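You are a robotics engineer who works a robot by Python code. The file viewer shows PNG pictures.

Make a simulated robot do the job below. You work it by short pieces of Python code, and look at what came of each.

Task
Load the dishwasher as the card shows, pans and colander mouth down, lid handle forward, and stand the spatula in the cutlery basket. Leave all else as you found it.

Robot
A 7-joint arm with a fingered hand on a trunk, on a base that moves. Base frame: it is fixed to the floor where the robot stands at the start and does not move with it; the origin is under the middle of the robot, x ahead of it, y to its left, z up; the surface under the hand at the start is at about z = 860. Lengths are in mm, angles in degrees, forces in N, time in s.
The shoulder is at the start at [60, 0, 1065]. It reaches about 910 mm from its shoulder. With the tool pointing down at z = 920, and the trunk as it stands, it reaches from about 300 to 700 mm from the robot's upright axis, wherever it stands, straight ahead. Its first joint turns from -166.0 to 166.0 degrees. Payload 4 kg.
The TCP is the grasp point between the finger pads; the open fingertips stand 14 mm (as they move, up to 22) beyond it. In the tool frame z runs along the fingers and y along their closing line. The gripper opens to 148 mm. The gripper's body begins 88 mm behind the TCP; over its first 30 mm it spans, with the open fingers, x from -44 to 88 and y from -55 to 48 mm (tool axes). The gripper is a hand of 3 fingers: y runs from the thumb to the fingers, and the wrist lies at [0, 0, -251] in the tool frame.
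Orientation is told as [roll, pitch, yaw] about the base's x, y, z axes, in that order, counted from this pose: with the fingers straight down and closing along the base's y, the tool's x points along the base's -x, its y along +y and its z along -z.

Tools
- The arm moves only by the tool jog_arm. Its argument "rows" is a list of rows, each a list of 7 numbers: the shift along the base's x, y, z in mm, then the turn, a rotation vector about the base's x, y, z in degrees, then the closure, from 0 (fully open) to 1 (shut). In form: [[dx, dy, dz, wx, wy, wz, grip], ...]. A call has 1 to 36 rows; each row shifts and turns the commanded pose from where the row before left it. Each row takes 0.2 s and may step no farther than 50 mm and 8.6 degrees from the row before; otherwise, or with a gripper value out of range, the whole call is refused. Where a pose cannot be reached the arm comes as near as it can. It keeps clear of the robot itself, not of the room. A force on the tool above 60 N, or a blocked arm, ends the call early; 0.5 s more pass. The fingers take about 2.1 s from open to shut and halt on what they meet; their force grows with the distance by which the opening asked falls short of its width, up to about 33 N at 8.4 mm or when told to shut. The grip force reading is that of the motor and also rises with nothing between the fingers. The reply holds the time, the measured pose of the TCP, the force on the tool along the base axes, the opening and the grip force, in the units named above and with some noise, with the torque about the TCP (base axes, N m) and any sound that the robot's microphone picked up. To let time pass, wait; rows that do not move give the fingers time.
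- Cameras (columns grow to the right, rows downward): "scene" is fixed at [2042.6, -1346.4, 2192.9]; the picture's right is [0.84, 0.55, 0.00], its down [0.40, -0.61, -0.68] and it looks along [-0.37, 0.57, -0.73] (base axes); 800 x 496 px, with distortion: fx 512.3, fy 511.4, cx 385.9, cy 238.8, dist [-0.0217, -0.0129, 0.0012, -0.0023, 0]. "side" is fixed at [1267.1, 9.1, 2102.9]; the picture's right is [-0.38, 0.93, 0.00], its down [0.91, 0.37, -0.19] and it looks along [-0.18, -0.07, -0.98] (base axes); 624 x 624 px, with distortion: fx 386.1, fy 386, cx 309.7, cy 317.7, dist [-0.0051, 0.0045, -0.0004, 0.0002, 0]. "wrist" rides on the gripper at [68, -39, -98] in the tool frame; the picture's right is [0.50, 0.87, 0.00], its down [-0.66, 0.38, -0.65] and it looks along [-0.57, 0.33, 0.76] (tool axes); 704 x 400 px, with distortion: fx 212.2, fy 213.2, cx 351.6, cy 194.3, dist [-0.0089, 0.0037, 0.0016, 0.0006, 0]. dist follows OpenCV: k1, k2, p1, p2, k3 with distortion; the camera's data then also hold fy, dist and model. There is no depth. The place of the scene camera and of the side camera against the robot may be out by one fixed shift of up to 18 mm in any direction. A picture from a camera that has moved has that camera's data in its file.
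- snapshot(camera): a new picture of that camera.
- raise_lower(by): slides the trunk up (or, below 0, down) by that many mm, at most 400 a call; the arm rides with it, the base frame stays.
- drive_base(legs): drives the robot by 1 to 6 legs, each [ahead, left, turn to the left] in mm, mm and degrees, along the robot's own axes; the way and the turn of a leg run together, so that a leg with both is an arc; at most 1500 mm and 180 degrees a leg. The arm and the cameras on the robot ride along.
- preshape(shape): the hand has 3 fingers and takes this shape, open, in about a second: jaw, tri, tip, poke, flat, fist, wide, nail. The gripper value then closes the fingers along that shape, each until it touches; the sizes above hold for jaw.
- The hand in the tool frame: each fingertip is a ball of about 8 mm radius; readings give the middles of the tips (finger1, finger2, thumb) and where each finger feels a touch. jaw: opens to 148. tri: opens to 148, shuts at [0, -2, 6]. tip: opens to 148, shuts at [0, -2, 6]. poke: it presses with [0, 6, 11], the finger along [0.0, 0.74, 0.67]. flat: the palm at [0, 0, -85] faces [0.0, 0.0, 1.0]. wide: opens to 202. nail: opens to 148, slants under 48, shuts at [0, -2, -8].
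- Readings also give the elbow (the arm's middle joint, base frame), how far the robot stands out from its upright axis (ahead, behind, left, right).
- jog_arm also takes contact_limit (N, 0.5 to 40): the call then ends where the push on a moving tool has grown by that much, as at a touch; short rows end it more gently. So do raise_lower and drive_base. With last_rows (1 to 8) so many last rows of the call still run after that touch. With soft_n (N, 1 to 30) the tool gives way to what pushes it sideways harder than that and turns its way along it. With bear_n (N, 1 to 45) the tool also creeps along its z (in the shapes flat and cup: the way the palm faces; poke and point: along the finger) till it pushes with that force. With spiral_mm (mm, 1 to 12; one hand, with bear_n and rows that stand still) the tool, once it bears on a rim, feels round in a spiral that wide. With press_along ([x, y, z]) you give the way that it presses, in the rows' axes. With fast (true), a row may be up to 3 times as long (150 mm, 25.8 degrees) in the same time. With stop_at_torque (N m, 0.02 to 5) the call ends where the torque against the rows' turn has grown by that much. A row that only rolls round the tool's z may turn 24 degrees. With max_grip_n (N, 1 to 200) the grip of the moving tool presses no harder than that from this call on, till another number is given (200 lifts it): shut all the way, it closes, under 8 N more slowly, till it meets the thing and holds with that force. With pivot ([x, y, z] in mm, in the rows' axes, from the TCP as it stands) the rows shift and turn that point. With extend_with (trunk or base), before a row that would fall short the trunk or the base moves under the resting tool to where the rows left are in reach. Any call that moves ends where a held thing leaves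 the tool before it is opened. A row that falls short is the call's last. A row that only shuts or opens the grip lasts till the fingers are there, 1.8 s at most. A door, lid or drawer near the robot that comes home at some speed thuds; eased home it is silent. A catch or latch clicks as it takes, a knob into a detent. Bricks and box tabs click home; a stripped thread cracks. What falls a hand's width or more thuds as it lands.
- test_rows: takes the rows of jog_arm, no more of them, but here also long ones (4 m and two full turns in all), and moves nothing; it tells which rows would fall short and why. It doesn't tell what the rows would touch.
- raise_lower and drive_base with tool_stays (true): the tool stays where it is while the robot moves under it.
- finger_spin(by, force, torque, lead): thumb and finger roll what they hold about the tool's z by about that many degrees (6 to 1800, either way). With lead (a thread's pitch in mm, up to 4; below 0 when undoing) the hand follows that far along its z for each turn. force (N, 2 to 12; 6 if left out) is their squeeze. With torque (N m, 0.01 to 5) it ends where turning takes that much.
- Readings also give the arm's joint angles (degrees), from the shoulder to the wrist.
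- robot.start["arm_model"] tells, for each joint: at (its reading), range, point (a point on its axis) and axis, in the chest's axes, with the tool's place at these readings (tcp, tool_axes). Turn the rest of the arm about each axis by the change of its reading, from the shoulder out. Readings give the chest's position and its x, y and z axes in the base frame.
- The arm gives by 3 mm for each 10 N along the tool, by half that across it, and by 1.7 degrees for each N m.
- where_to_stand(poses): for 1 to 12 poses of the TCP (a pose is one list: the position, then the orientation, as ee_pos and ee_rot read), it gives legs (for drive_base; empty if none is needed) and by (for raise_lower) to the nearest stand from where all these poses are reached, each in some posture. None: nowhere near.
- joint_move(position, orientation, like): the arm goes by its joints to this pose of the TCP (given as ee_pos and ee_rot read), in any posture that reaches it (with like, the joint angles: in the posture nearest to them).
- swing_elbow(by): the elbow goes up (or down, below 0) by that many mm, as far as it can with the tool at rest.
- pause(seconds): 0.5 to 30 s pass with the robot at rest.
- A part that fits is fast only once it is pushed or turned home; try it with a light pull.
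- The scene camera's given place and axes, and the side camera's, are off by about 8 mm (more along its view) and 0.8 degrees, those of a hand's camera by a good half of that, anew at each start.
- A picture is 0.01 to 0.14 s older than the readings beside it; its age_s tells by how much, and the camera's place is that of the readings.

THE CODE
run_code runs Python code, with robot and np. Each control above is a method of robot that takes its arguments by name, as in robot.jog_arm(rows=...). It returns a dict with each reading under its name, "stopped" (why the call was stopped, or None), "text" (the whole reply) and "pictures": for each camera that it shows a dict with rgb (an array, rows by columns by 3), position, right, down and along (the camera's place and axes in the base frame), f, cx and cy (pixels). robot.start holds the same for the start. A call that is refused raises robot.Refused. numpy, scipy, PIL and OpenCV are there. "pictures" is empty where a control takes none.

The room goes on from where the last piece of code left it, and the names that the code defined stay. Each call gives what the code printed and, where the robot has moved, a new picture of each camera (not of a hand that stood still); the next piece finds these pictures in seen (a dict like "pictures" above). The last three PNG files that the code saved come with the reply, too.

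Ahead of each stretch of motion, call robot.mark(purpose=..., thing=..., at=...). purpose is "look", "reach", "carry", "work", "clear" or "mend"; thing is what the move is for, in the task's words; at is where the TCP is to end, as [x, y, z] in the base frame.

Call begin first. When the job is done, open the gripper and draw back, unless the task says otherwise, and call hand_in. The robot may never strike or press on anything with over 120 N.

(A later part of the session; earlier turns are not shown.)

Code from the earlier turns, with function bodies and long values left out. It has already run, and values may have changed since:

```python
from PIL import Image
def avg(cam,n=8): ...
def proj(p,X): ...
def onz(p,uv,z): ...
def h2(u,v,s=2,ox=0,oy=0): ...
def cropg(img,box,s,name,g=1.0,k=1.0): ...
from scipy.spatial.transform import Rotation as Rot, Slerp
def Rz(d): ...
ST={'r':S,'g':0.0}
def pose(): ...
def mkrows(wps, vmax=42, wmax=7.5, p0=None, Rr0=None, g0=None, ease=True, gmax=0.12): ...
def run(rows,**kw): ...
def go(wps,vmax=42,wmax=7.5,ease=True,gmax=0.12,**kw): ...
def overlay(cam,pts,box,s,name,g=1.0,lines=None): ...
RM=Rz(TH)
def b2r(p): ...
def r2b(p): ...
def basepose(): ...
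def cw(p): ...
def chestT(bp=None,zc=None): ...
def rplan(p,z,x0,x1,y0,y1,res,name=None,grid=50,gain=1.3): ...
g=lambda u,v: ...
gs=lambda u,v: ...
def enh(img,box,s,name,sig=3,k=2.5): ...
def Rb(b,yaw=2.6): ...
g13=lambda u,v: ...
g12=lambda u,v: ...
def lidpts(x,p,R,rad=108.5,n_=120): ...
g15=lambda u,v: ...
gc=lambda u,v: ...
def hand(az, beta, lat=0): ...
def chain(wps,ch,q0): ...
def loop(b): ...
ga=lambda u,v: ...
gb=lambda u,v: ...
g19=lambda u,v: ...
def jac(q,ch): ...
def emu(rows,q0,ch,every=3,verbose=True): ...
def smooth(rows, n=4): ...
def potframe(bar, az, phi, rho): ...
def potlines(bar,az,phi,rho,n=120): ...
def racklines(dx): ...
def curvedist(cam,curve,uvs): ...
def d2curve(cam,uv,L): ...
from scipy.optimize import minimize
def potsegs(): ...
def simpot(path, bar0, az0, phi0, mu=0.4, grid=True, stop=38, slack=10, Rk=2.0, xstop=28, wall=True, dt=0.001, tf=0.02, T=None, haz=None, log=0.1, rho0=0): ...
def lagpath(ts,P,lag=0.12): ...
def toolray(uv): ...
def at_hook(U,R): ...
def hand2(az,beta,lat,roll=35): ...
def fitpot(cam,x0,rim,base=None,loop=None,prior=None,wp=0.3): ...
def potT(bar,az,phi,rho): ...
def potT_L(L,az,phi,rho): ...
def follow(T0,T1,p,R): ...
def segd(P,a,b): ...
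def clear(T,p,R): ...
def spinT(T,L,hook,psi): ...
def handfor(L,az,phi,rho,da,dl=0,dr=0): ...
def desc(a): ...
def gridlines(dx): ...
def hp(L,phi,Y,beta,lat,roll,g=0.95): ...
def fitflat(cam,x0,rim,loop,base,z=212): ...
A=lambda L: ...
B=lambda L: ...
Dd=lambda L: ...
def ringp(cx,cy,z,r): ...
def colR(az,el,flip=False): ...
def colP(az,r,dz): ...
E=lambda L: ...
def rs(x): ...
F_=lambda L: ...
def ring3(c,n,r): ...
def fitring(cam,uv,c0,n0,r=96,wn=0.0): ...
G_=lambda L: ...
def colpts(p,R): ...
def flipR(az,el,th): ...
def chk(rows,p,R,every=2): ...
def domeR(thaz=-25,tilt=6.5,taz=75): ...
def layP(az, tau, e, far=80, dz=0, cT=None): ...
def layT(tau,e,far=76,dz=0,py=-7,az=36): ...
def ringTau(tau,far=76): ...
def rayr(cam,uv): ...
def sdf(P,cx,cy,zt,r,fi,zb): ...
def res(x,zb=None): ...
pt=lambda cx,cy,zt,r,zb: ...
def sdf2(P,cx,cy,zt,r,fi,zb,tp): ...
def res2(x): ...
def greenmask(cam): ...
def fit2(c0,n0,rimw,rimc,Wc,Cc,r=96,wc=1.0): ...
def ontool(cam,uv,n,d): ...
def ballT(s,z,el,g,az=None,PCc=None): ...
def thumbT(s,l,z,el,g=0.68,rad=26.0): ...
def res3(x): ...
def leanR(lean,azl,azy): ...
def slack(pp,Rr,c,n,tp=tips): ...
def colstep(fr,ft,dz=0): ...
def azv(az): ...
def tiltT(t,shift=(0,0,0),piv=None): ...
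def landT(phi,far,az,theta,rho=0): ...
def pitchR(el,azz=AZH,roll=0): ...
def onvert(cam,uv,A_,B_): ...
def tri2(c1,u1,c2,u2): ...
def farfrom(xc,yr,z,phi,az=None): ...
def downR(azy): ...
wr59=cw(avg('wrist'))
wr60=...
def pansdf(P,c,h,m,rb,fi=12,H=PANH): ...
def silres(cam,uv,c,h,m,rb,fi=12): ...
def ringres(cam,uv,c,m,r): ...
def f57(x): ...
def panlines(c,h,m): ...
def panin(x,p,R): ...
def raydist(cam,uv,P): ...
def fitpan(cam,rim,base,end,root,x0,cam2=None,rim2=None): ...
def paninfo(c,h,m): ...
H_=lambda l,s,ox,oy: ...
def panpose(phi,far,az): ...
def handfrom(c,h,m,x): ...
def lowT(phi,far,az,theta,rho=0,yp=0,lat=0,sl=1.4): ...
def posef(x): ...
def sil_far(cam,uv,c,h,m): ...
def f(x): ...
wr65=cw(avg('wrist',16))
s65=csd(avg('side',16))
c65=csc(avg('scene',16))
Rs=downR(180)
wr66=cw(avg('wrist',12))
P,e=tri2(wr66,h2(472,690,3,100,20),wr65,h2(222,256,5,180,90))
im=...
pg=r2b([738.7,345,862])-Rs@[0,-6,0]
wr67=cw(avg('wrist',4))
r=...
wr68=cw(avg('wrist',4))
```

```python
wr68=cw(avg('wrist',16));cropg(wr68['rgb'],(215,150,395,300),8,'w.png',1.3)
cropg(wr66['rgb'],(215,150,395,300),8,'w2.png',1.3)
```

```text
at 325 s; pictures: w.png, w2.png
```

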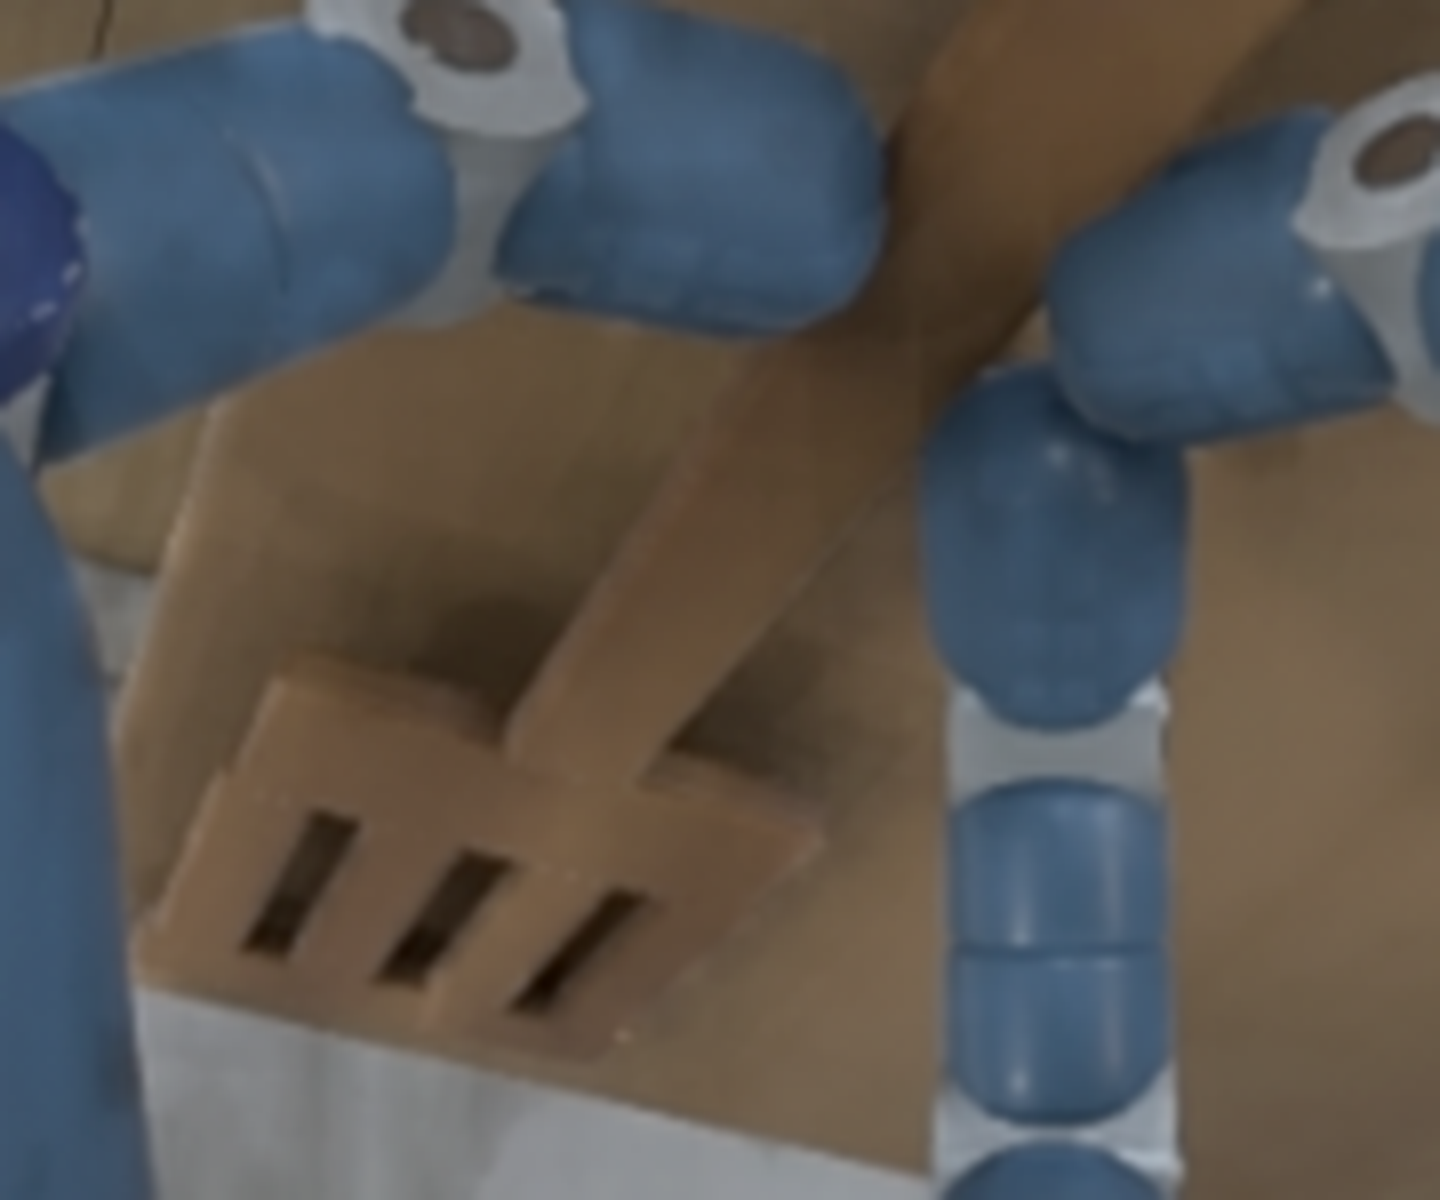

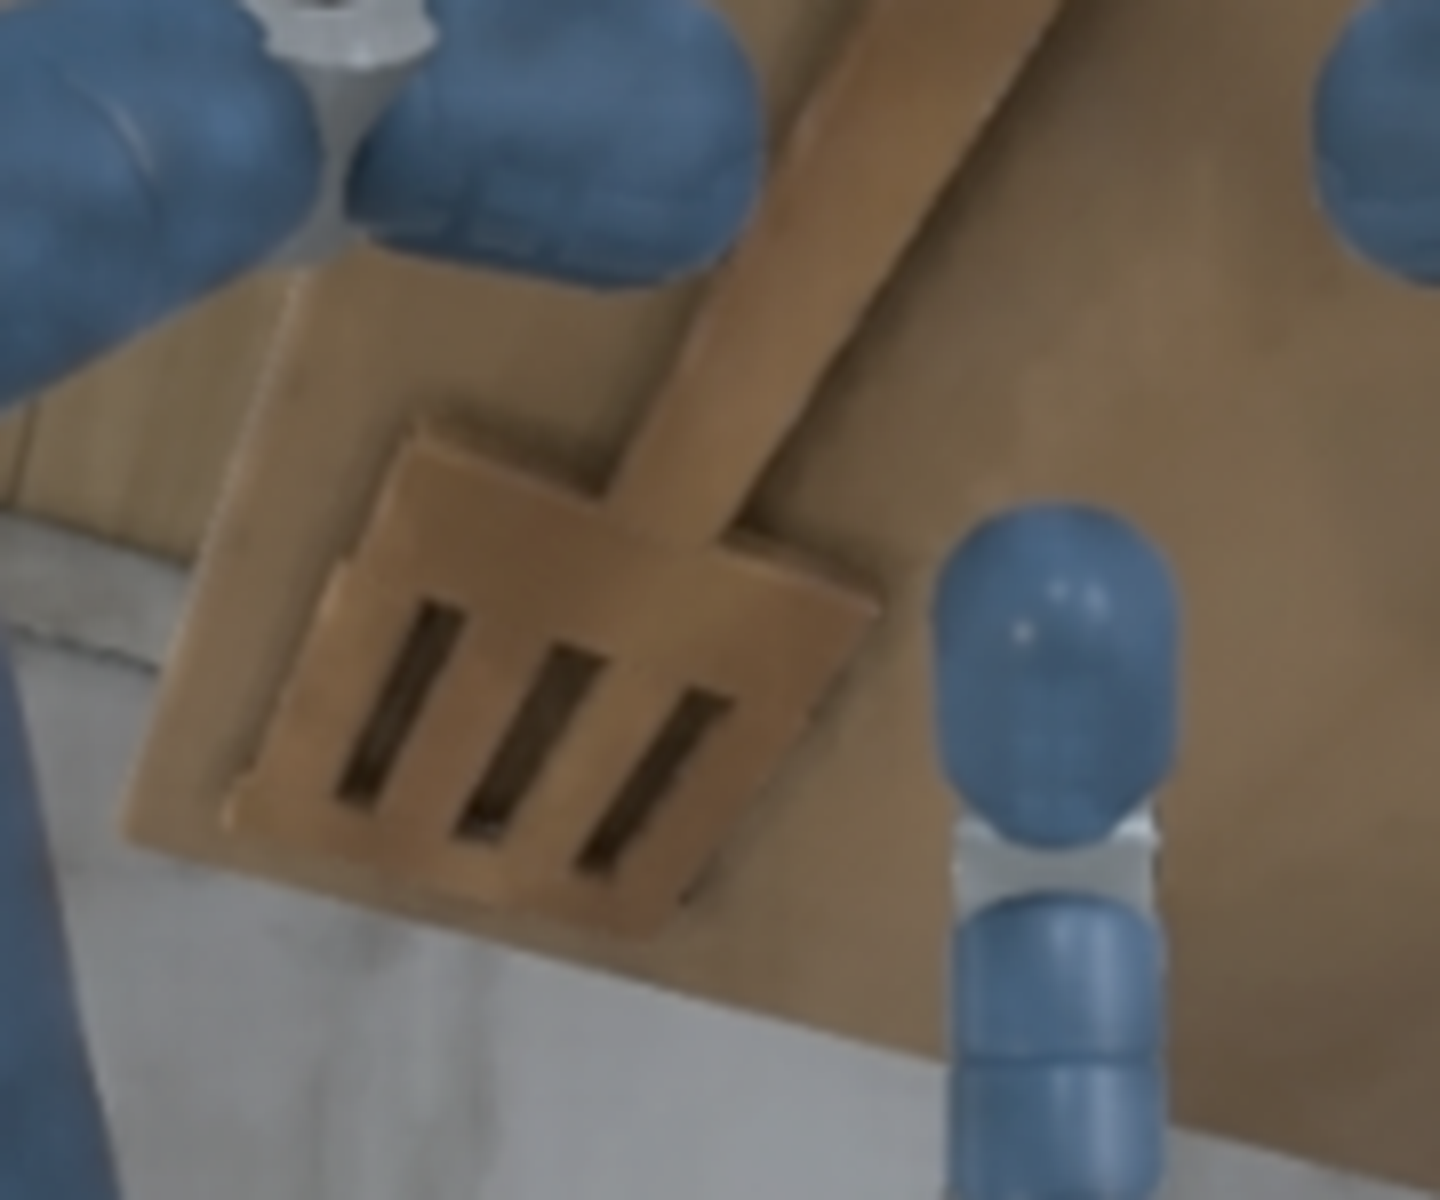

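```python
u66=H_([(415,438),(878,608),(605,505),(718,548),(443,604),(580,652),(712,693),(355,803),(478,840),(595,873),(222,828),(650,942)],8,215,150)
u68=H_([(280,682),(822,840),(512,755),(637,785),(337,817),(487,853),(630,895),(265,957),(402,986),(532,1013),(137,965),(600,1060)],8,215,150)
zs_=np.array([863,863,863,863,862.5,862.5,862.5,861,861,861,860.5,860.5])
SPM=np.array([b2r(onz(wr66,u_,z_)) for u_,z_ in zip(u66,zs_)])-[738.7,345,860];print(SPM.round(1))
SPL=[np.array([[-7.5,-120,3],[-7.5,88,3],[-30,88,3],[-31.5,178,0.5],[31.5,178,0.5],[30,88,3],[7.5,88,3],[7.5,-120,3],[-7.5,-120,3]])]
def spT(x,P): return r2b(np.array([738.7,345,860])+x[:3]+P@Rot.from_rotvec(np.radians(x[3:6])).as_matrix().T)
eL=H_([(850,10),(690,245),(545,470)],3,150,0);eR=H_([(1070,5),(830,285),(690,445)],3,150,0)
def f(x):
    Lh=spT(x,np.array([[8.2,y,0] for y in np.arange(-120,60,10.)]));Rh=spT(x,np.array([[-7.9,y,3] for y in np.arange(-120,60,10.)]))
    return np.r_[(proj(wr68,spT(x,SPM))-u68).ravel(),d2curve(wr68,eR,Rh)*0.5,d2curve(wr68,eL,Lh)*0.3]
o=minimize(lambda x:np.sum(f(x)**2),[0,0,26,-8,0,0],method='BFGS');print(o.x.round(1),f(o.x).round(1));print(b2r(spT(o.x,SPL[0])).round(1))
p,R=pose();print('in tool',((spT(o.x,np.array([[7.5,0,3],[7.5,0,-3],[-7.5,0,3],[-7.5,0,-3]]))-p)@R).round(1))
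```

```text
[[ 29.3  88.4   3. ]
 [-28.5  88.2   3. ]
 [  7.   87.9   3. ]
 [ -7.2  88.1   3. ]
 [ 18.5 115.2   2.5]
 [  0.7 115.5   2.5]
 [-17.  114.8   2.5]
 [ 17.1 165.1   1. ]
 [ -0.7 165.2   1. ]
 [-18.3 164.8   1. ]
 [ 32.2 181.7   0.5]
 [-32.3 179.6   0.5]]
[ 2.   0.3 26.5 -8.  -2.1 -0.7] [-0.   0.6 -0.3  0.1 -1.  -0.8 -0.2  0.3 -0.2 -0.2  0.7  0.6  1.4 -0.   0.4 -0.5  0.3 -0.2  0.   0.  -0.7 -0.2 -0.4  0.2  0.4  0.3  0.1  0.4  0.7  0.2]
[[731.3 227.  905.8]
 [734.4 432.9 877.1]
 [711.9 433.2 876.2]
 [711.9 522.  861.3]
 [774.8 521.3 863.6]
 [771.9 432.6 878.5]
 [749.4 432.8 877.6]
 [746.3 226.8 906.4]
 [731.3 227.  905.8]]
in tool [[  0.2 -15.5  -3.4]
 [  1.  -15.7   2.5]
 [  0.   -0.5  -2.8]
 [  0.8  -0.7   3.1]]
at 325 s; pictures: none, as the robot has not moved
```

```python
xs_=o.x.copy()
cropg(wr59['rgb'],(385,15,505,150),9,'w.png',1.6)
cropg(wr60['rgb'],(510,130,704,400),5,'w2.png',2.0)
im=np.hstack([rplan(s65,320,1560,1840,-400,-200,0.4,None,50,1.5),rplan(c65,320,1560,1840,-400,-200,0.4,None,50,1.5),rplan(wr59,320,1560,1840,-400,-200,0.4,None,50,1.5)]);Image.fromarray(im).save('s.png')
```

```text
at 325 s; pictures: w.png, w2.png, s.png
```

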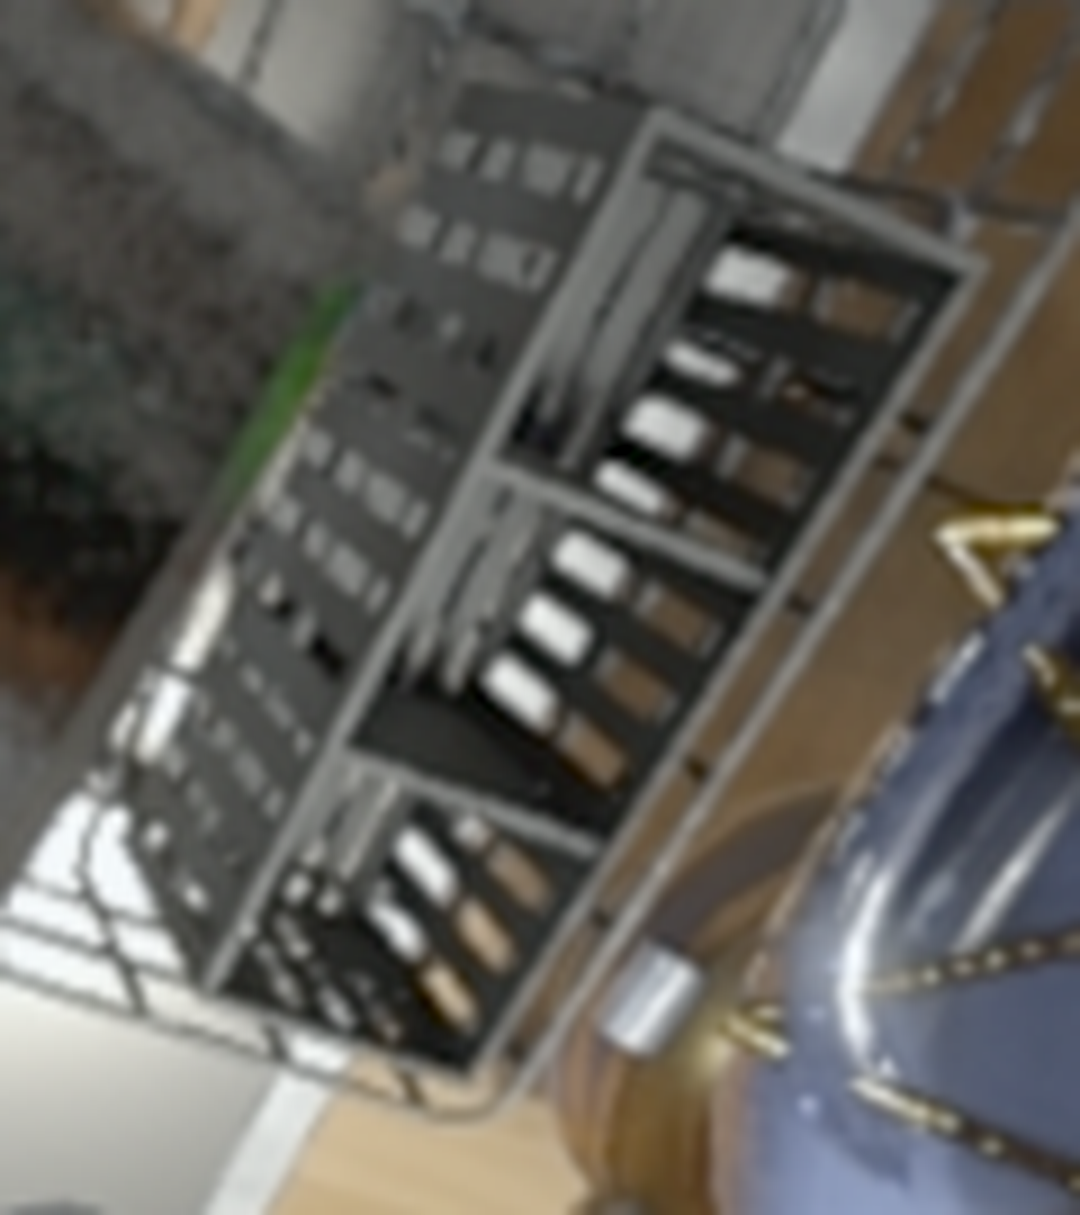

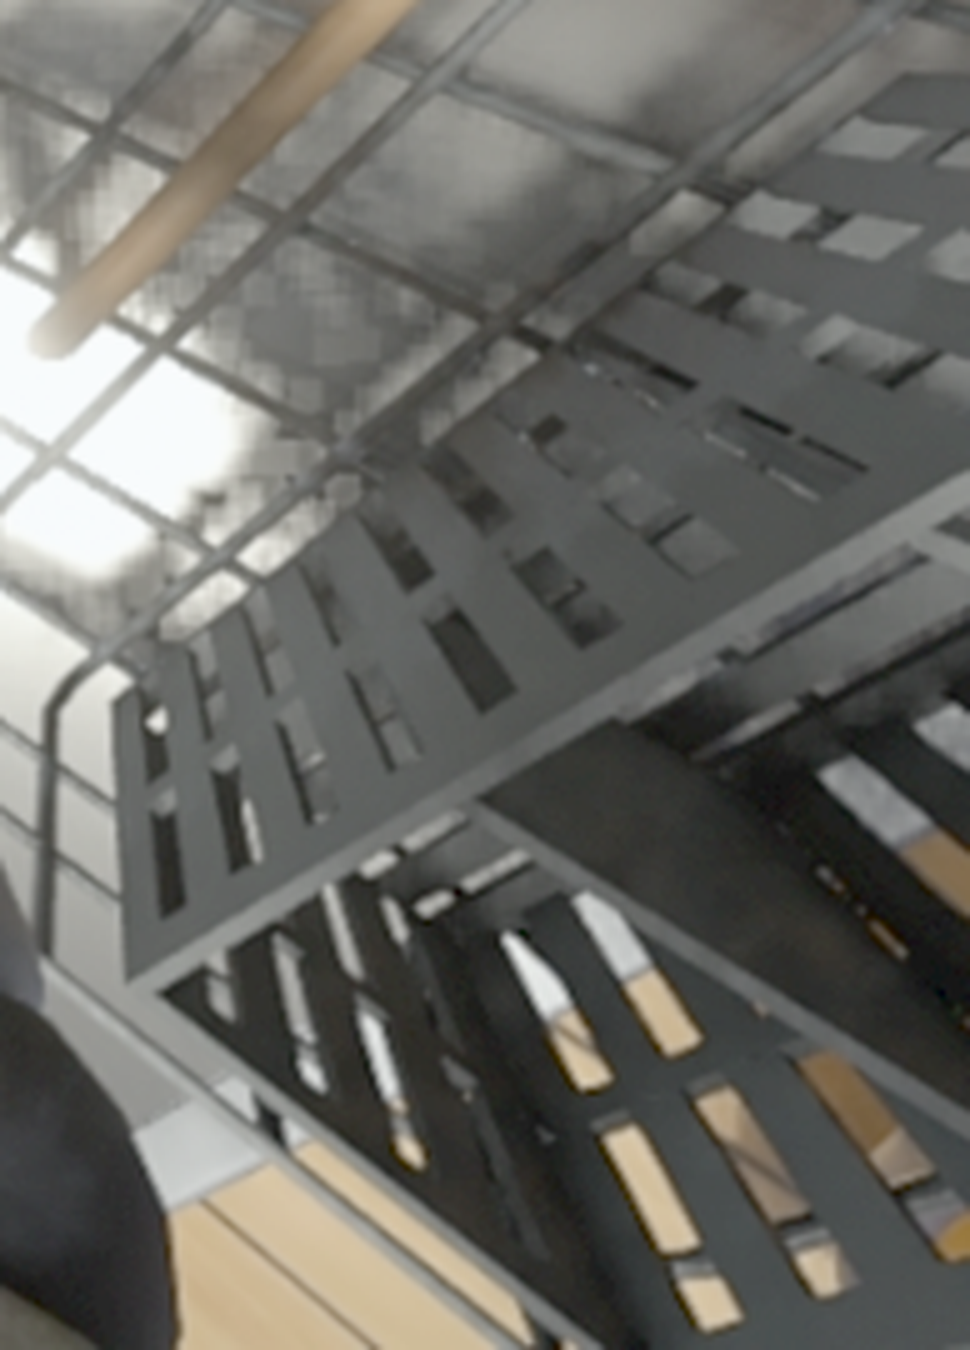

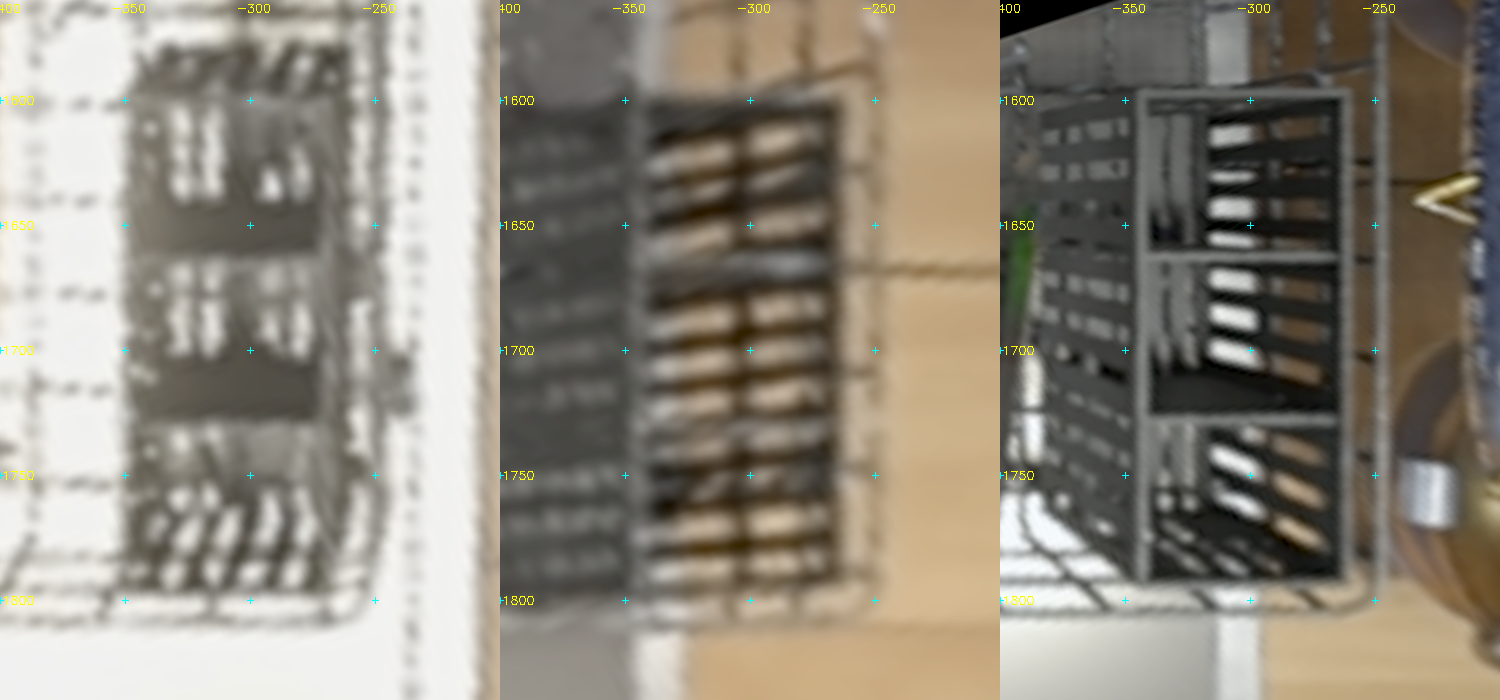

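```python
p,R=pose()
RS=RM@Rot.from_rotvec(np.radians(xs_[3:6])).as_matrix();oS=r2b(np.array([738.7,345,860])+xs_[:3])
RtS=R.T@RS;otS=R.T@(oS-p);TIP=np.array([0,180.5,0.])
def spR(al,yaw): return RM@Rz(yaw)@Rot.from_rotvec(np.radians([-al,0,0])).as_matrix()
def spH(tip,al,yaw):
    RS_=spR(al,yaw);o_s=r2b(tip)-RS_@TIP;Rh=RS_@RtS.T;return o_s-Rh@otS,Rh
print(b2r(oS+RS@TIP))
w=[(*spH(t_,al,yw),1) for t_,al,yw in [((739,517,860.5),20,-1),((726,497,860),40,-8),((716,477,860.5),62,-20),((740,450,900),80,-40),((790,390,945),90,-55)]]
for x in w: print(b2r(x[0]).round(),b2r(x[0]-251*x[1][:,2]).round())
rows=smooth(mkrows(w,vmax=20,wmax=5.5),3);print(len(rows));q=emu(rows,ST['r']['joint angles'],chestT(),3)
t=robot.test_rows(rows=rows);print(t['text'])
if 'every row is in reach' in t['text']:
    robot.mark(purpose='carry',thing='spatula',at=[float(v) for v in w[-1][0]])
    r=run(rows)
    wr69=cw(avg('wrist',8));p,R=pose()
    overlay(wr69,None,(150,0,550,320),3,'w.png',1.3,[p+(otS+SPL[0]@RtS.T)@R.T])
```

```text
[743.4066105  524.0565779  861.61382635]
[728. 348. 922.] [ 738.  401. 1168.]
[699. 362. 976.] [ 727.  493. 1188.]
[ 680.  401. 1020.] [ 758.  588. 1166.]
[ 714.  431. 1077.] [ 875.  608. 1154.]
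[ 786.  397. 1125.] [ 994.  532. 1159.]
24
0 [733. 345. 890.] q [ 8. 31.  9. 67. -4. 82. 32.] elb [1010.  520. 1147.] d 591.0 err 0.0
3 [727. 348. 926.] q [15. 25. 11. 71.  6. 76. 27.] elb [1028.  551. 1166.] d 580.0 err 0.0
6 [705. 357. 967.] q [25. 22. 13. 73. 21. 72. 21.] elb [1036.  580. 1175.] d 575.0 err 0.0
9 [687. 378. 997.] q [34. 18. 14. 80. 36. 65. 14.] elb [1056.  605. 1186.] d 554.0 err 0.0
12 [ 682.  404. 1026.] q [42. 12. 15. 91. 54. 59.  4.] elb [1092.  618. 1200.] d 514.0 err 0.0
15 [ 700.  426. 1060.] q [ 46.   0.  14. 106.  73.  51.  -5.] elb [1158.  609. 1214.] d 455.0 err 0.0
18 [ 735.  424. 1095.] q [ 45. -13.  15. 119.  90.  41. -10.] elb [1234.  590. 1213.] d 397.0 err 0.0
21 [ 777.  402. 1121.] q [ 43. -25.  20. 127. 103.  30. -12.] elb [1302.  575. 1196.] d 360.0 err 0.0
23 [ 786.  396. 1125.] q [ 43. -28.  21. 128. 106.  27. -12.] elb [1316.  572. 1191.] d 355.0 err 0.0
every row is in reach
fingertips at the last pose, as now bent (base frame): [[742.0, 486.0, 1132.0], [746.0, 489.0, 1116.0], [760.0, 464.0, 1126.0]]
t 330.5 stop: None pos [740.1, 476.9, 1124.5] rot [5.4, 81.7, 44.5] F [0.0, 0.7, -0.8] M [0.02, 0.02, 0.0] open 15.9 gf 5.2
  q [28.9, -25.8, 12.2, 127.8, 105.2, 20.3, -14.3] elbow [1240.1, 738.9, 1195.7] base [1171.1, 766.3, -142.2] trunk [-312.0, 278.0]
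   {'stopped': None, 'time_s': 330.5, 'ee_pos': [740.1, 476.9, 1124.5], 'ee_rot': [5.4, 81.7, 44.5], 'wrist_force': [0.0, 0.7, -0.8], 'moment': [0.02, 0.02, 0.0], 'opening': 15.9, 'grip_force': 5.2, 'shape': 'nail', 'fingertips': [[4.4, 6.7, -8.7], [-10.9, 6.0, -11.4], [0.3, -20.7, -8.9]], 'touch': [[2.9, 0.4, -3.1], None, [2.1, -14.6, -4.8]], 'joint angles': [28.9, -25.8, 12.2, 127.8, 105.2, 20.3, -14.3], 'elbow': [1240.1, 738.9, 1195.7], "joints allow a turn about the tool's z of": [250.0, 0.0], 'trunk travel left (down, up)': [-312.0, 278.0], 'robot x, y, heading': [1171.1, 766.3, -142.2], 'stands out': [522.0, 329.0, 312.0, 272.0], 'chest position': [1172.0, 766.9, 876.5], 'chest axes': [[-0.7899, -0.6132, 0.0001], [0.6132, -0.7899, 0.0], [0.0001, 0.0, 1.0]], 'stops so far': 1}
at 330 s; pictures: scene, wrist, side, w.png
```

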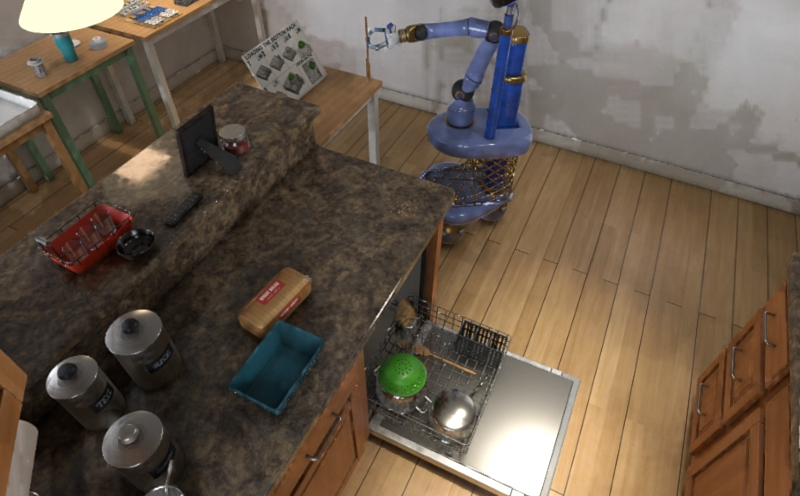

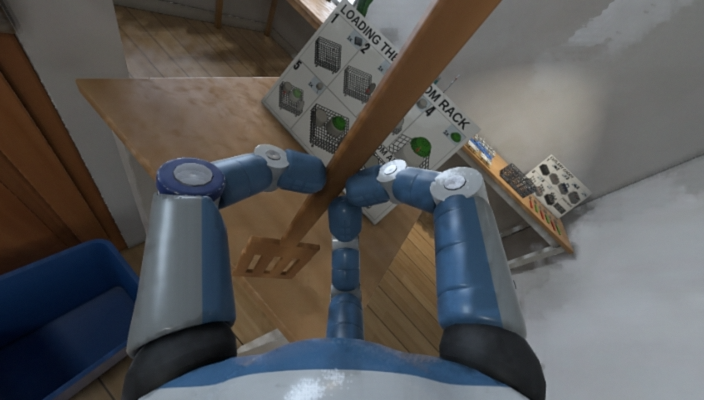

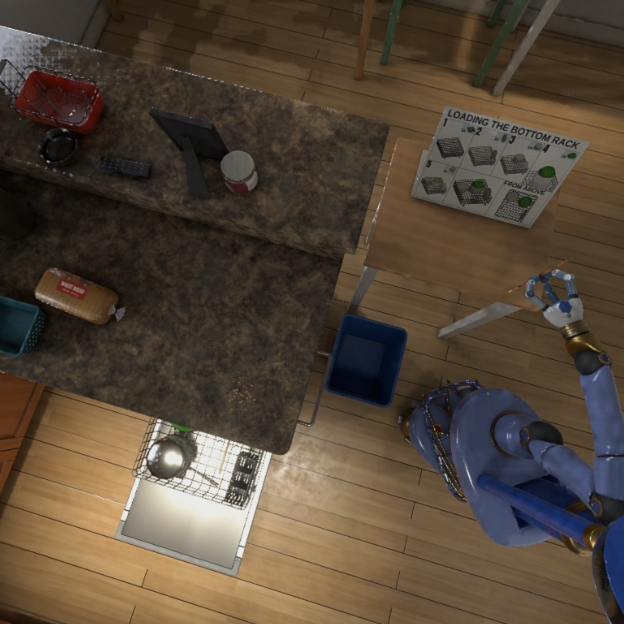

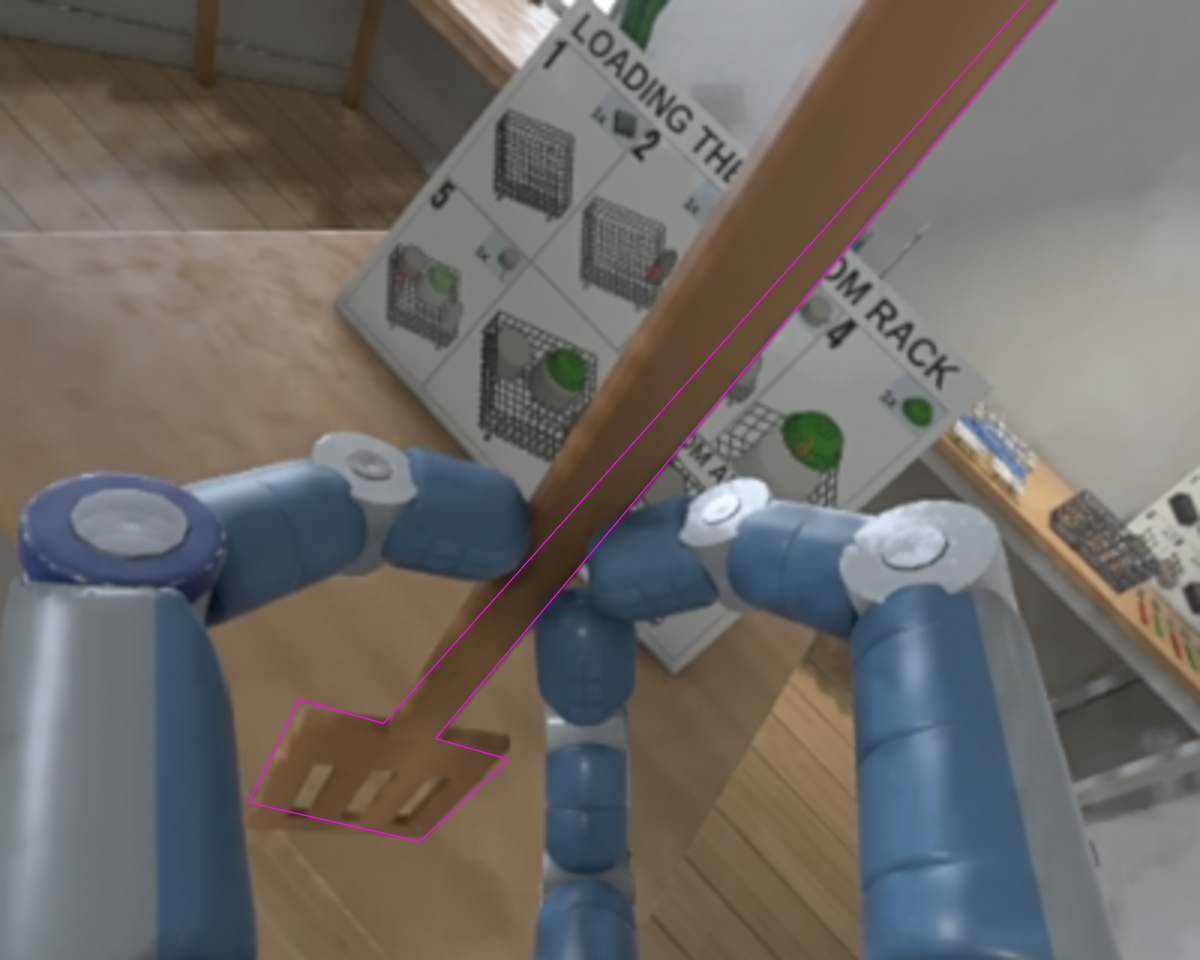

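```python
wr69=cw(avg('wrist',16));cropg(wr69['rgb'],(215,150,395,300),8,'w.png',1.3)
r=robot.snapshot(camera='wrist');print(r['text'])
```

```text
taken
at 330 s; pictures: w.png
```

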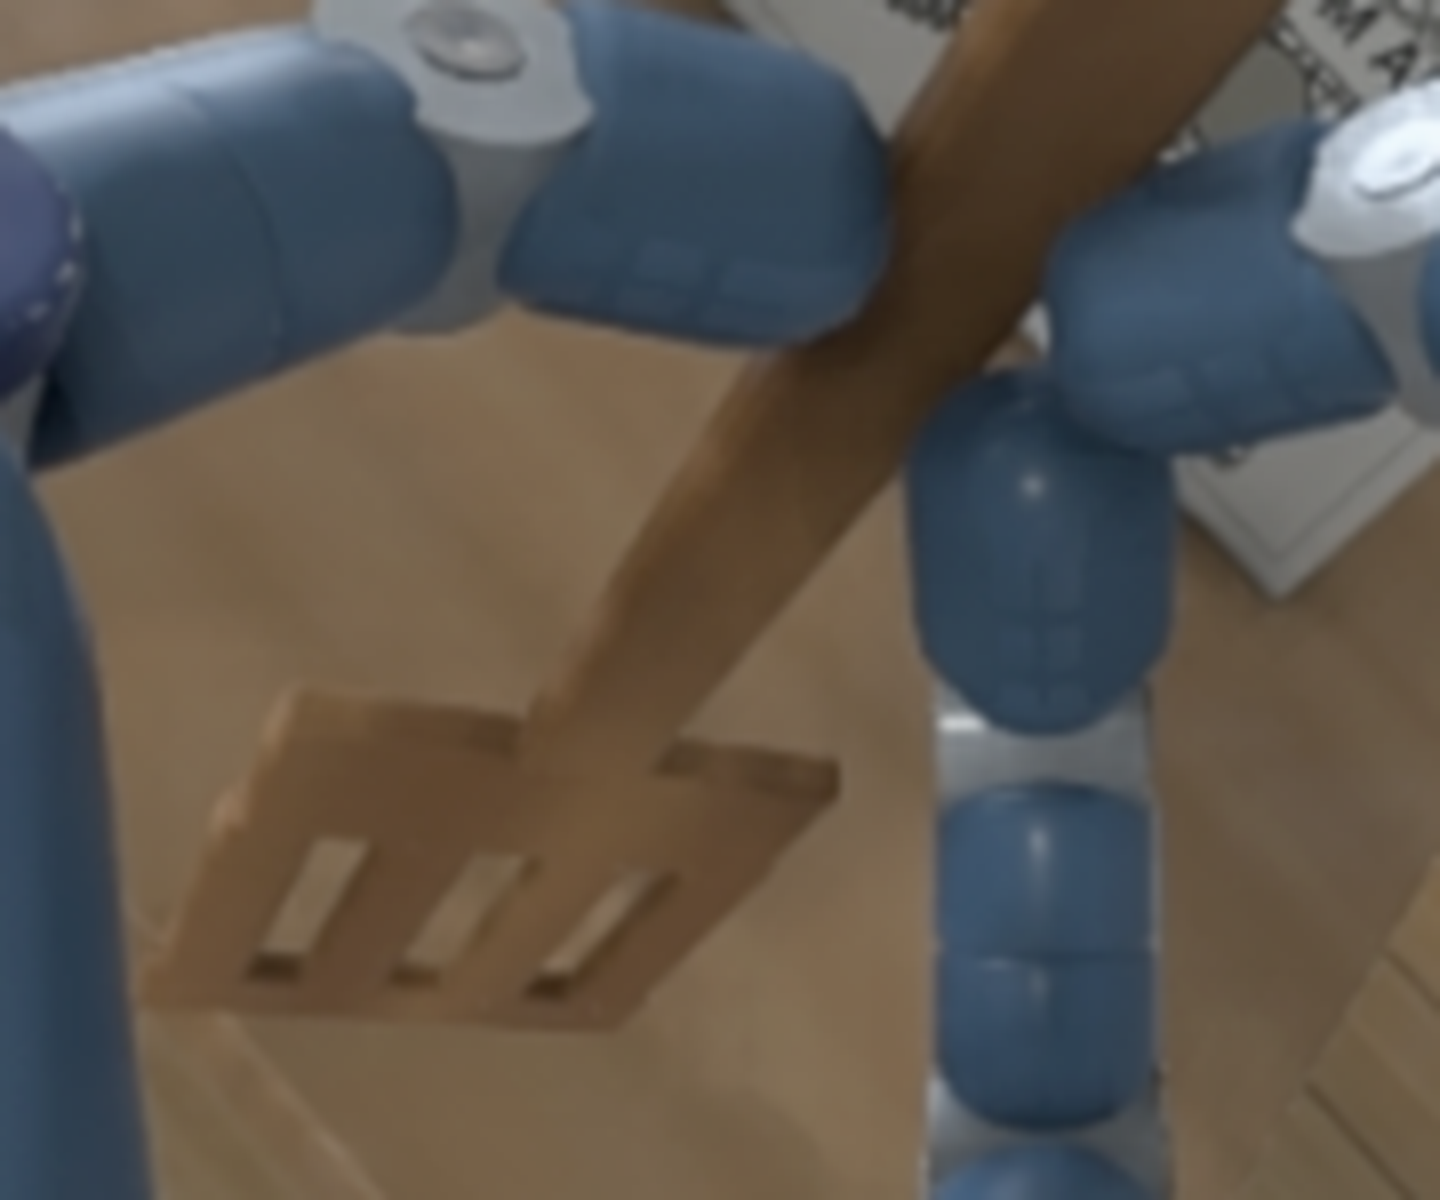

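```python
def fitsp(cam,uv,eL,eR,RtS0,otS0):
    p,R=pose()
    def TT(x,P): return p+(otS0+x[:3]+P@(RtS0@Rot.from_rotvec(np.radians(x[3:6])).as_matrix()).T)@R.T
    ok=np.isfinite(uv[:,0])
    def f(x):
        Lh=TT(x,np.array([[8.2,y,-2] for y in np.arange(-120,60,10.)]));Rh=TT(x,np.array([[-7.9,y,3] for y in np.arange(-120,60,10.)]))
        return np.r_[(proj(cam,TT(x,SPM[ok]))-uv[ok]).ravel(),d2curve(cam,eR,Rh)*0.5,d2curve(cam,eL,Lh)*0.3,x[1]*0.3]
    o=minimize(lambda x:np.sum(f(x)**2),np.zeros(6),method='BFGS');print(o.x.round(1),f(o.x).round(1))
    Rn=RtS0@Rot.from_rotvec(np.radians(o.x[3:6])).as_matrix();on=otS0+o.x[:3]
    print('edges in tool',(on+np.array([[7.5,0,3],[7.5,0,-3],[-7.5,0,3],[-7.5,0,-3]])@Rn.T).round(1).tolist(),'tip',b2r(p+R@(on+Rn@TIP)).round(1),'axis',b2r(R@Rn[:,1]).round(3),'width',b2r(R@Rn[:,0]).round(3))
    return Rn,on
u69=H_([(283,728),(836,795),(522,765),(657,773),(345,840),(505,857),(652,873),(270,978),(415,988),(545,997),(143,1008),(615,1030)],8,215,150)
RtS2,otS2=fitsp(wr69,u69,H_([(855,10),(735,175),(565,440)],3,150,0),H_([(1052,5),(850,250),(680,455)],3,150,0),RtS,otS)
print(otS2+np.array([[7.5,0,3],[7.5,0,-3],[-7.5,0,3],[-7.5,0,-3]])@RtS2.T*0)
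```

```text
[-1.6  1.2  0.7  0.7 -9.1  0.2] [ 0.5  0.3 -0.1  0.6 -0.4 -0.9 -0.6  0.3  0.1  0.3  0.3  0.3  0.8 -0.1  0.8 -0.   0.2 -0.1  0.3 -0.3 -1.4 -0.1 -0.4 -0.1  0.1  0.1  0.2  0.6  0.4  0.1  0.4]
edges in tool [[-1.6, -13.7, -3.8], [-0.9, -14.8, 2.0], [-1.4, 1.0, -0.9], [-0.7, -0.1, 4.9]] tip [791.8 393.3 942.7] axis [ 0.014  0.013 -1.   ] width [ 0.699 -0.715  0.   ]
[[-1.13460182 -6.90498781  0.54627475]
 [-1.13460182 -6.90498781  0.54627475]
 [-1.13460182 -6.90498781  0.54627475]
 [-1.13460182 -6.90498781  0.54627475]]
at 330 s; pictures: none, as the robot has not moved
```

```python
RtS,otS=RtS2,otS2
p,R=pose();bp=basepose();tgt=[1750,255,-97]
def moved(p,R,bp,tg_):
    Rr=Rz(tg_[2]-bp[2]);return r2b([tg_[0],tg_[1],0])+Rr@(p-r2b([bp[0],bp[1],0])),Rr@R
p1,R1=moved(p,R,bp,tgt);print(b2r(p1))
CB=np.array([1695,-302.5])
wD=[(*spH((1700,-300,700),90,-25),1),(*spH((CB[0],CB[1],450),90,-48),1),(*spH((CB[0],CB[1],350),90,-53),1),(*spH((CB[0],CB[1],210),90,-53),1)]
for x in wD: print(b2r(x[0]).round(),b2r(x[0]-251*x[1][:,2]).round())
rows=mkrows(wD,vmax=40,wmax=6,p0=p1,Rr0=R1,g0=1);print(len(rows));q=emu(rows,ST['r']['joint angles'],chestT(tgt,877),2)
```

```text
[1651.24592458 -255.76926551 1124.5       ]
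[1695. -296.  882.] [1842.  -95.  913.]
[1692. -296.  632.] [1906. -169.  663.]
[1692. -296.  532.] [1917. -188.  563.]
[1692. -296.  392.] [1917. -188.  423.]
20
0 [1657. -260. 1105.] q [ 34. -26.  19. 131. 121.  19. -26.] elb [1829.  276. 1194.] d 341.0 err 0.0
2 [1676. -277. 1031.] q [ 65. -34.  55. 138. 160.  23. -46.] elb [1916.  221. 1167.] d 302.0 err 0.0
4 [1692. -290.  951.] q [ 83. -59.  77. 140. 164.  24. -22.] elb [2027.  158. 1058.] d 293.0 err 5.1
6 [1695. -295.  877.] q [ 87. -80.  88. 137. 164.  14.   4.] elb [2070.  136.  938.] d 310.0 err 1.3
8 [1702. -296.  800.] q [ 88. -84.  98. 131. 164.   3.  20.] elb [2074.  131.  907.] d 339.0 err 8.2
10 [1720. -300.  730.] q [ 91. -84. 109. 122. 162. -11.  33.] elb [2071.  116.  901.] d 384.0 err 28.6
12 [1726. -305.  664.] q [ 99. -84. 121. 109. 149. -27.  51.] elb [2058.   74.  894.] d 441.0 err 40.7
14 [1727. -314.  599.] q [112. -84. 137.  96. 133. -43.  66.] elb [2026.   11.  886.] d 496.0 err 51.2
16 [1722. -350.  588.] q [124. -84. 147.  84. 122. -57.  75.] elb [1983.  -43.  882.] d 540.0 err 117.5
18 [1727. -389.  611.] q [128. -84. 147.  76. 120. -60.  79.] elb [1967.  -58.  882.] d 565.0 err 223.9
19 [1728. -396.  615.] q [129. -84. 147.  75. 120. -61.  80.] elb [1965.  -60.  882.] d 569.0 err 246.9
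at 330 s; pictures: none, as the robot has not moved
```

```python
for tgt,dz in [([1730,370,-92],280),([1760,370,-105],280)]:
    p1,R1=moved(p,R,bp,tgt);p1=p1-[0,0,dz];print(tgt,b2r(p1))
    wD=[(*spH((1700,-290,600),90,-14 if tgt[2]>-100 else -24),1),(*spH((CB[0],CB[1],450),90,-44),1),(*spH((CB[0],CB[1],350),90,-53),1),(*spH((CB[0],CB[1],210),90,-53),1)]
    rows=mkrows(wD,vmax=40,wmax=6,p0=p1,Rr0=R1,g0=1);print(len(rows));q=emu(rows,ST['r']['joint angles'],chestT(tgt,877-dz),2)
```

```text
[1730, 370, -92] [1676.13818836 -147.43261904  844.5       ]
17
0 [1679. -168.  841.] q [ 33. -23.  19. 126. 117.  16. -23.] elb [1795.  386.  920.] d 364.0 err 0.0
2 [1689. -241.  819.] q [ 76. -24.  65. 118. 157.  12. -48.] elb [1853.  302.  912.] d 402.0 err 0.0
4 [1694. -286.  784.] q [ 99. -42.  83. 111. 164.   6. -34.] elb [1940.  231.  849.] d 436.0 err 0.5
6 [1693. -292.  736.] q [104. -57.  86. 107. 164.  -4. -17.] elb [1988.  197.  782.] d 451.0 err 0.2
8 [1692. -296.  675.] q [108. -68.  92. 101. 164. -18.  -5.] elb [2008.  168.  724.] d 477.0 err 0.4
10 [1692. -296.  604.] q [113. -75.  99.  93. 164. -32.   5.] elb [2009.  140.  678.] d 508.0 err 0.7
12 [1693. -296.  527.] q [117. -82. 106.  86. 164. -42.  14.] elb [2003.  116.  635.] d 534.0 err 0.8
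14 [1700. -300.  467.] q [120. -84. 112.  82. 161. -43.  24.] elb [1997.  105.  618.] d 545.0 err 20.3
16 [1704. -304.  420.] q [124. -84. 122.  78. 150. -47.  36.] elb [1983.   88.  613.] d 559.0 err 30.7
[1760, 370, -105] [1591.1216499  -122.05458322  844.5       ]
17
0 [1603. -139.  845.] q [ 31. -25.  18. 127. 113.  16. -19.] elb [1830.  380.  918.] d 362.0 err 0.0
2 [1645. -203.  835.] q [ 60. -27.  54. 120. 143.   9. -33.] elb [1880.  318.  907.] d 394.0 err 0.0
4 [1684. -263.  810.] q [ 83. -40.  78. 110. 156.   1. -27.] elb [1948.  246.  860.] d 438.0 err 0.0
6 [1694. -290.  755.] q [ 93. -56.  86. 103. 164. -10. -18.] elb [1996.  193.  790.] d 468.0 err 0.0
8 [1692. -295.  679.] q [ 97. -67.  92. 100. 164. -19.  -5.] elb [2018.  160.  727.] d 481.0 err 0.4
10 [1692. -296.  602.] q [101. -75.  99.  94. 164. -30.   5.] elb [2022.  135.  677.] d 504.0 err 0.6
12 [1693. -296.  526.] q [105. -82. 105.  87. 164. -40.  14.] elb [2015.  112.  634.] d 531.0 err 0.7
14 [1700. -300.  468.] q [108. -84. 112.  83. 161. -41.  24.] elb [2009.  102.  619.] d 541.0 err 21.7
16 [1704. -305.  421.] q [112. -84. 122.  79. 149. -45.  36.] elb [1995.   85.  613.] d 555.0 err 31.6
at 330 s; pictures: none, as the robot has not moved
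```

```python
tgt,dz=[1730,370,-92],280
p1,R1=moved(p,R,bp,tgt);p1=p1-[0,0,dz];print(b2r(p1),b2r(p1-251*R1[:,2]), np.degrees(np.arctan2(*b2r(R1@RtS[:,0])[[1,0]])))
wD=[(*spH((1635,-125,668),90,-25),1),(*spH((1660,-200,625),90,-38),1),(*spH((CB[0],CB[1]+10,470),90,-50),1),(*spH((CB[0],CB[1],350),90,-53),1),(*spH((CB[0],CB[1],210),90,-53),1)]
for x in wD: print(b2r(x[0]).round(),b2r(x[0]-251*x[1][:,2]).round())
rows=mkrows(wD,vmax=40,wmax=6,p0=p1,Rr0=R1,g0=1);print(len(rows));q=emu(rows,ST['r']['joint angles'],chestT(tgt,877-dz),2)
print(np.degrees(np.arctan2(*b2r(spR(90,-53)[:,0])[[1,0]])))
```

```text
[1676.13818836 -147.43261904  844.5       ] [1679.5154319   100.93879973  880.57260131] 10.51835001924757
[1630. -121.  850.] [1777.   80.  881.]
[1656. -195.  807.] [1845.  -32.  838.]
[1692. -286.  652.] [1910. -167.  683.]
[1692. -296.  532.] [1917. -188.  563.]
[1692. -296.  392.] [1917. -188.  423.]
21
0 [1665. -140.  847.] q [ 30. -27.  13. 128. 106.  18. -14.] elb [1799.  410.  913.] d 353.0 err 0.0
2 [1639. -125.  850.] q [ 37. -31.  20. 129. 115.   7. -16.] elb [1828.  415.  903.] d 348.0 err 0.0
4 [1631. -121.  851.] q [ 50. -36.  35. 128. 123.  -2. -14.] elb [1876.  398.  889.] d 356.0 err 0.0
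6 [1633. -128.  847.] q [ 63. -38.  50. 123. 126. -15.  -7.] elb [1911.  366.  876.] d 379.0 err 0.0
8 [1655. -193.  809.] q [ 86. -41.  77. 111. 130. -27.   3.] elb [1942.  280.  857.] d 433.0 err 0.0
10 [1676. -242.  752.] q [102. -48.  93. 102. 137. -33.   8.] elb [1965.  214.  819.] d 472.0 err 0.0
12 [1690. -278.  684.] q [112. -58. 104.  93. 143. -40.  11.] elb [1978.  161.  770.] d 507.0 err 0.0
14 [1693. -292.  607.] q [117. -67. 109.  89. 147. -43.  17.] elb [1987.  130.  719.] d 523.0 err 0.0
16 [1693. -296.  528.] q [119. -75. 114.  86. 150. -45.  23.] elb [1991.  110.  668.] d 534.0 err 0.0
18 [1693. -296.  450.] q [121. -84. 117.  82. 153. -45.  29.] elb [1992.   99.  616.] d 545.0 err 0.3
20 [1702. -302.  414.] q [125. -84. 124.  78. 147. -48.  37.] elb [1980.   85.  612.] d 559.0 err 23.8
-53.0
at 330 s; pictures: none, as the robot has not moved
```

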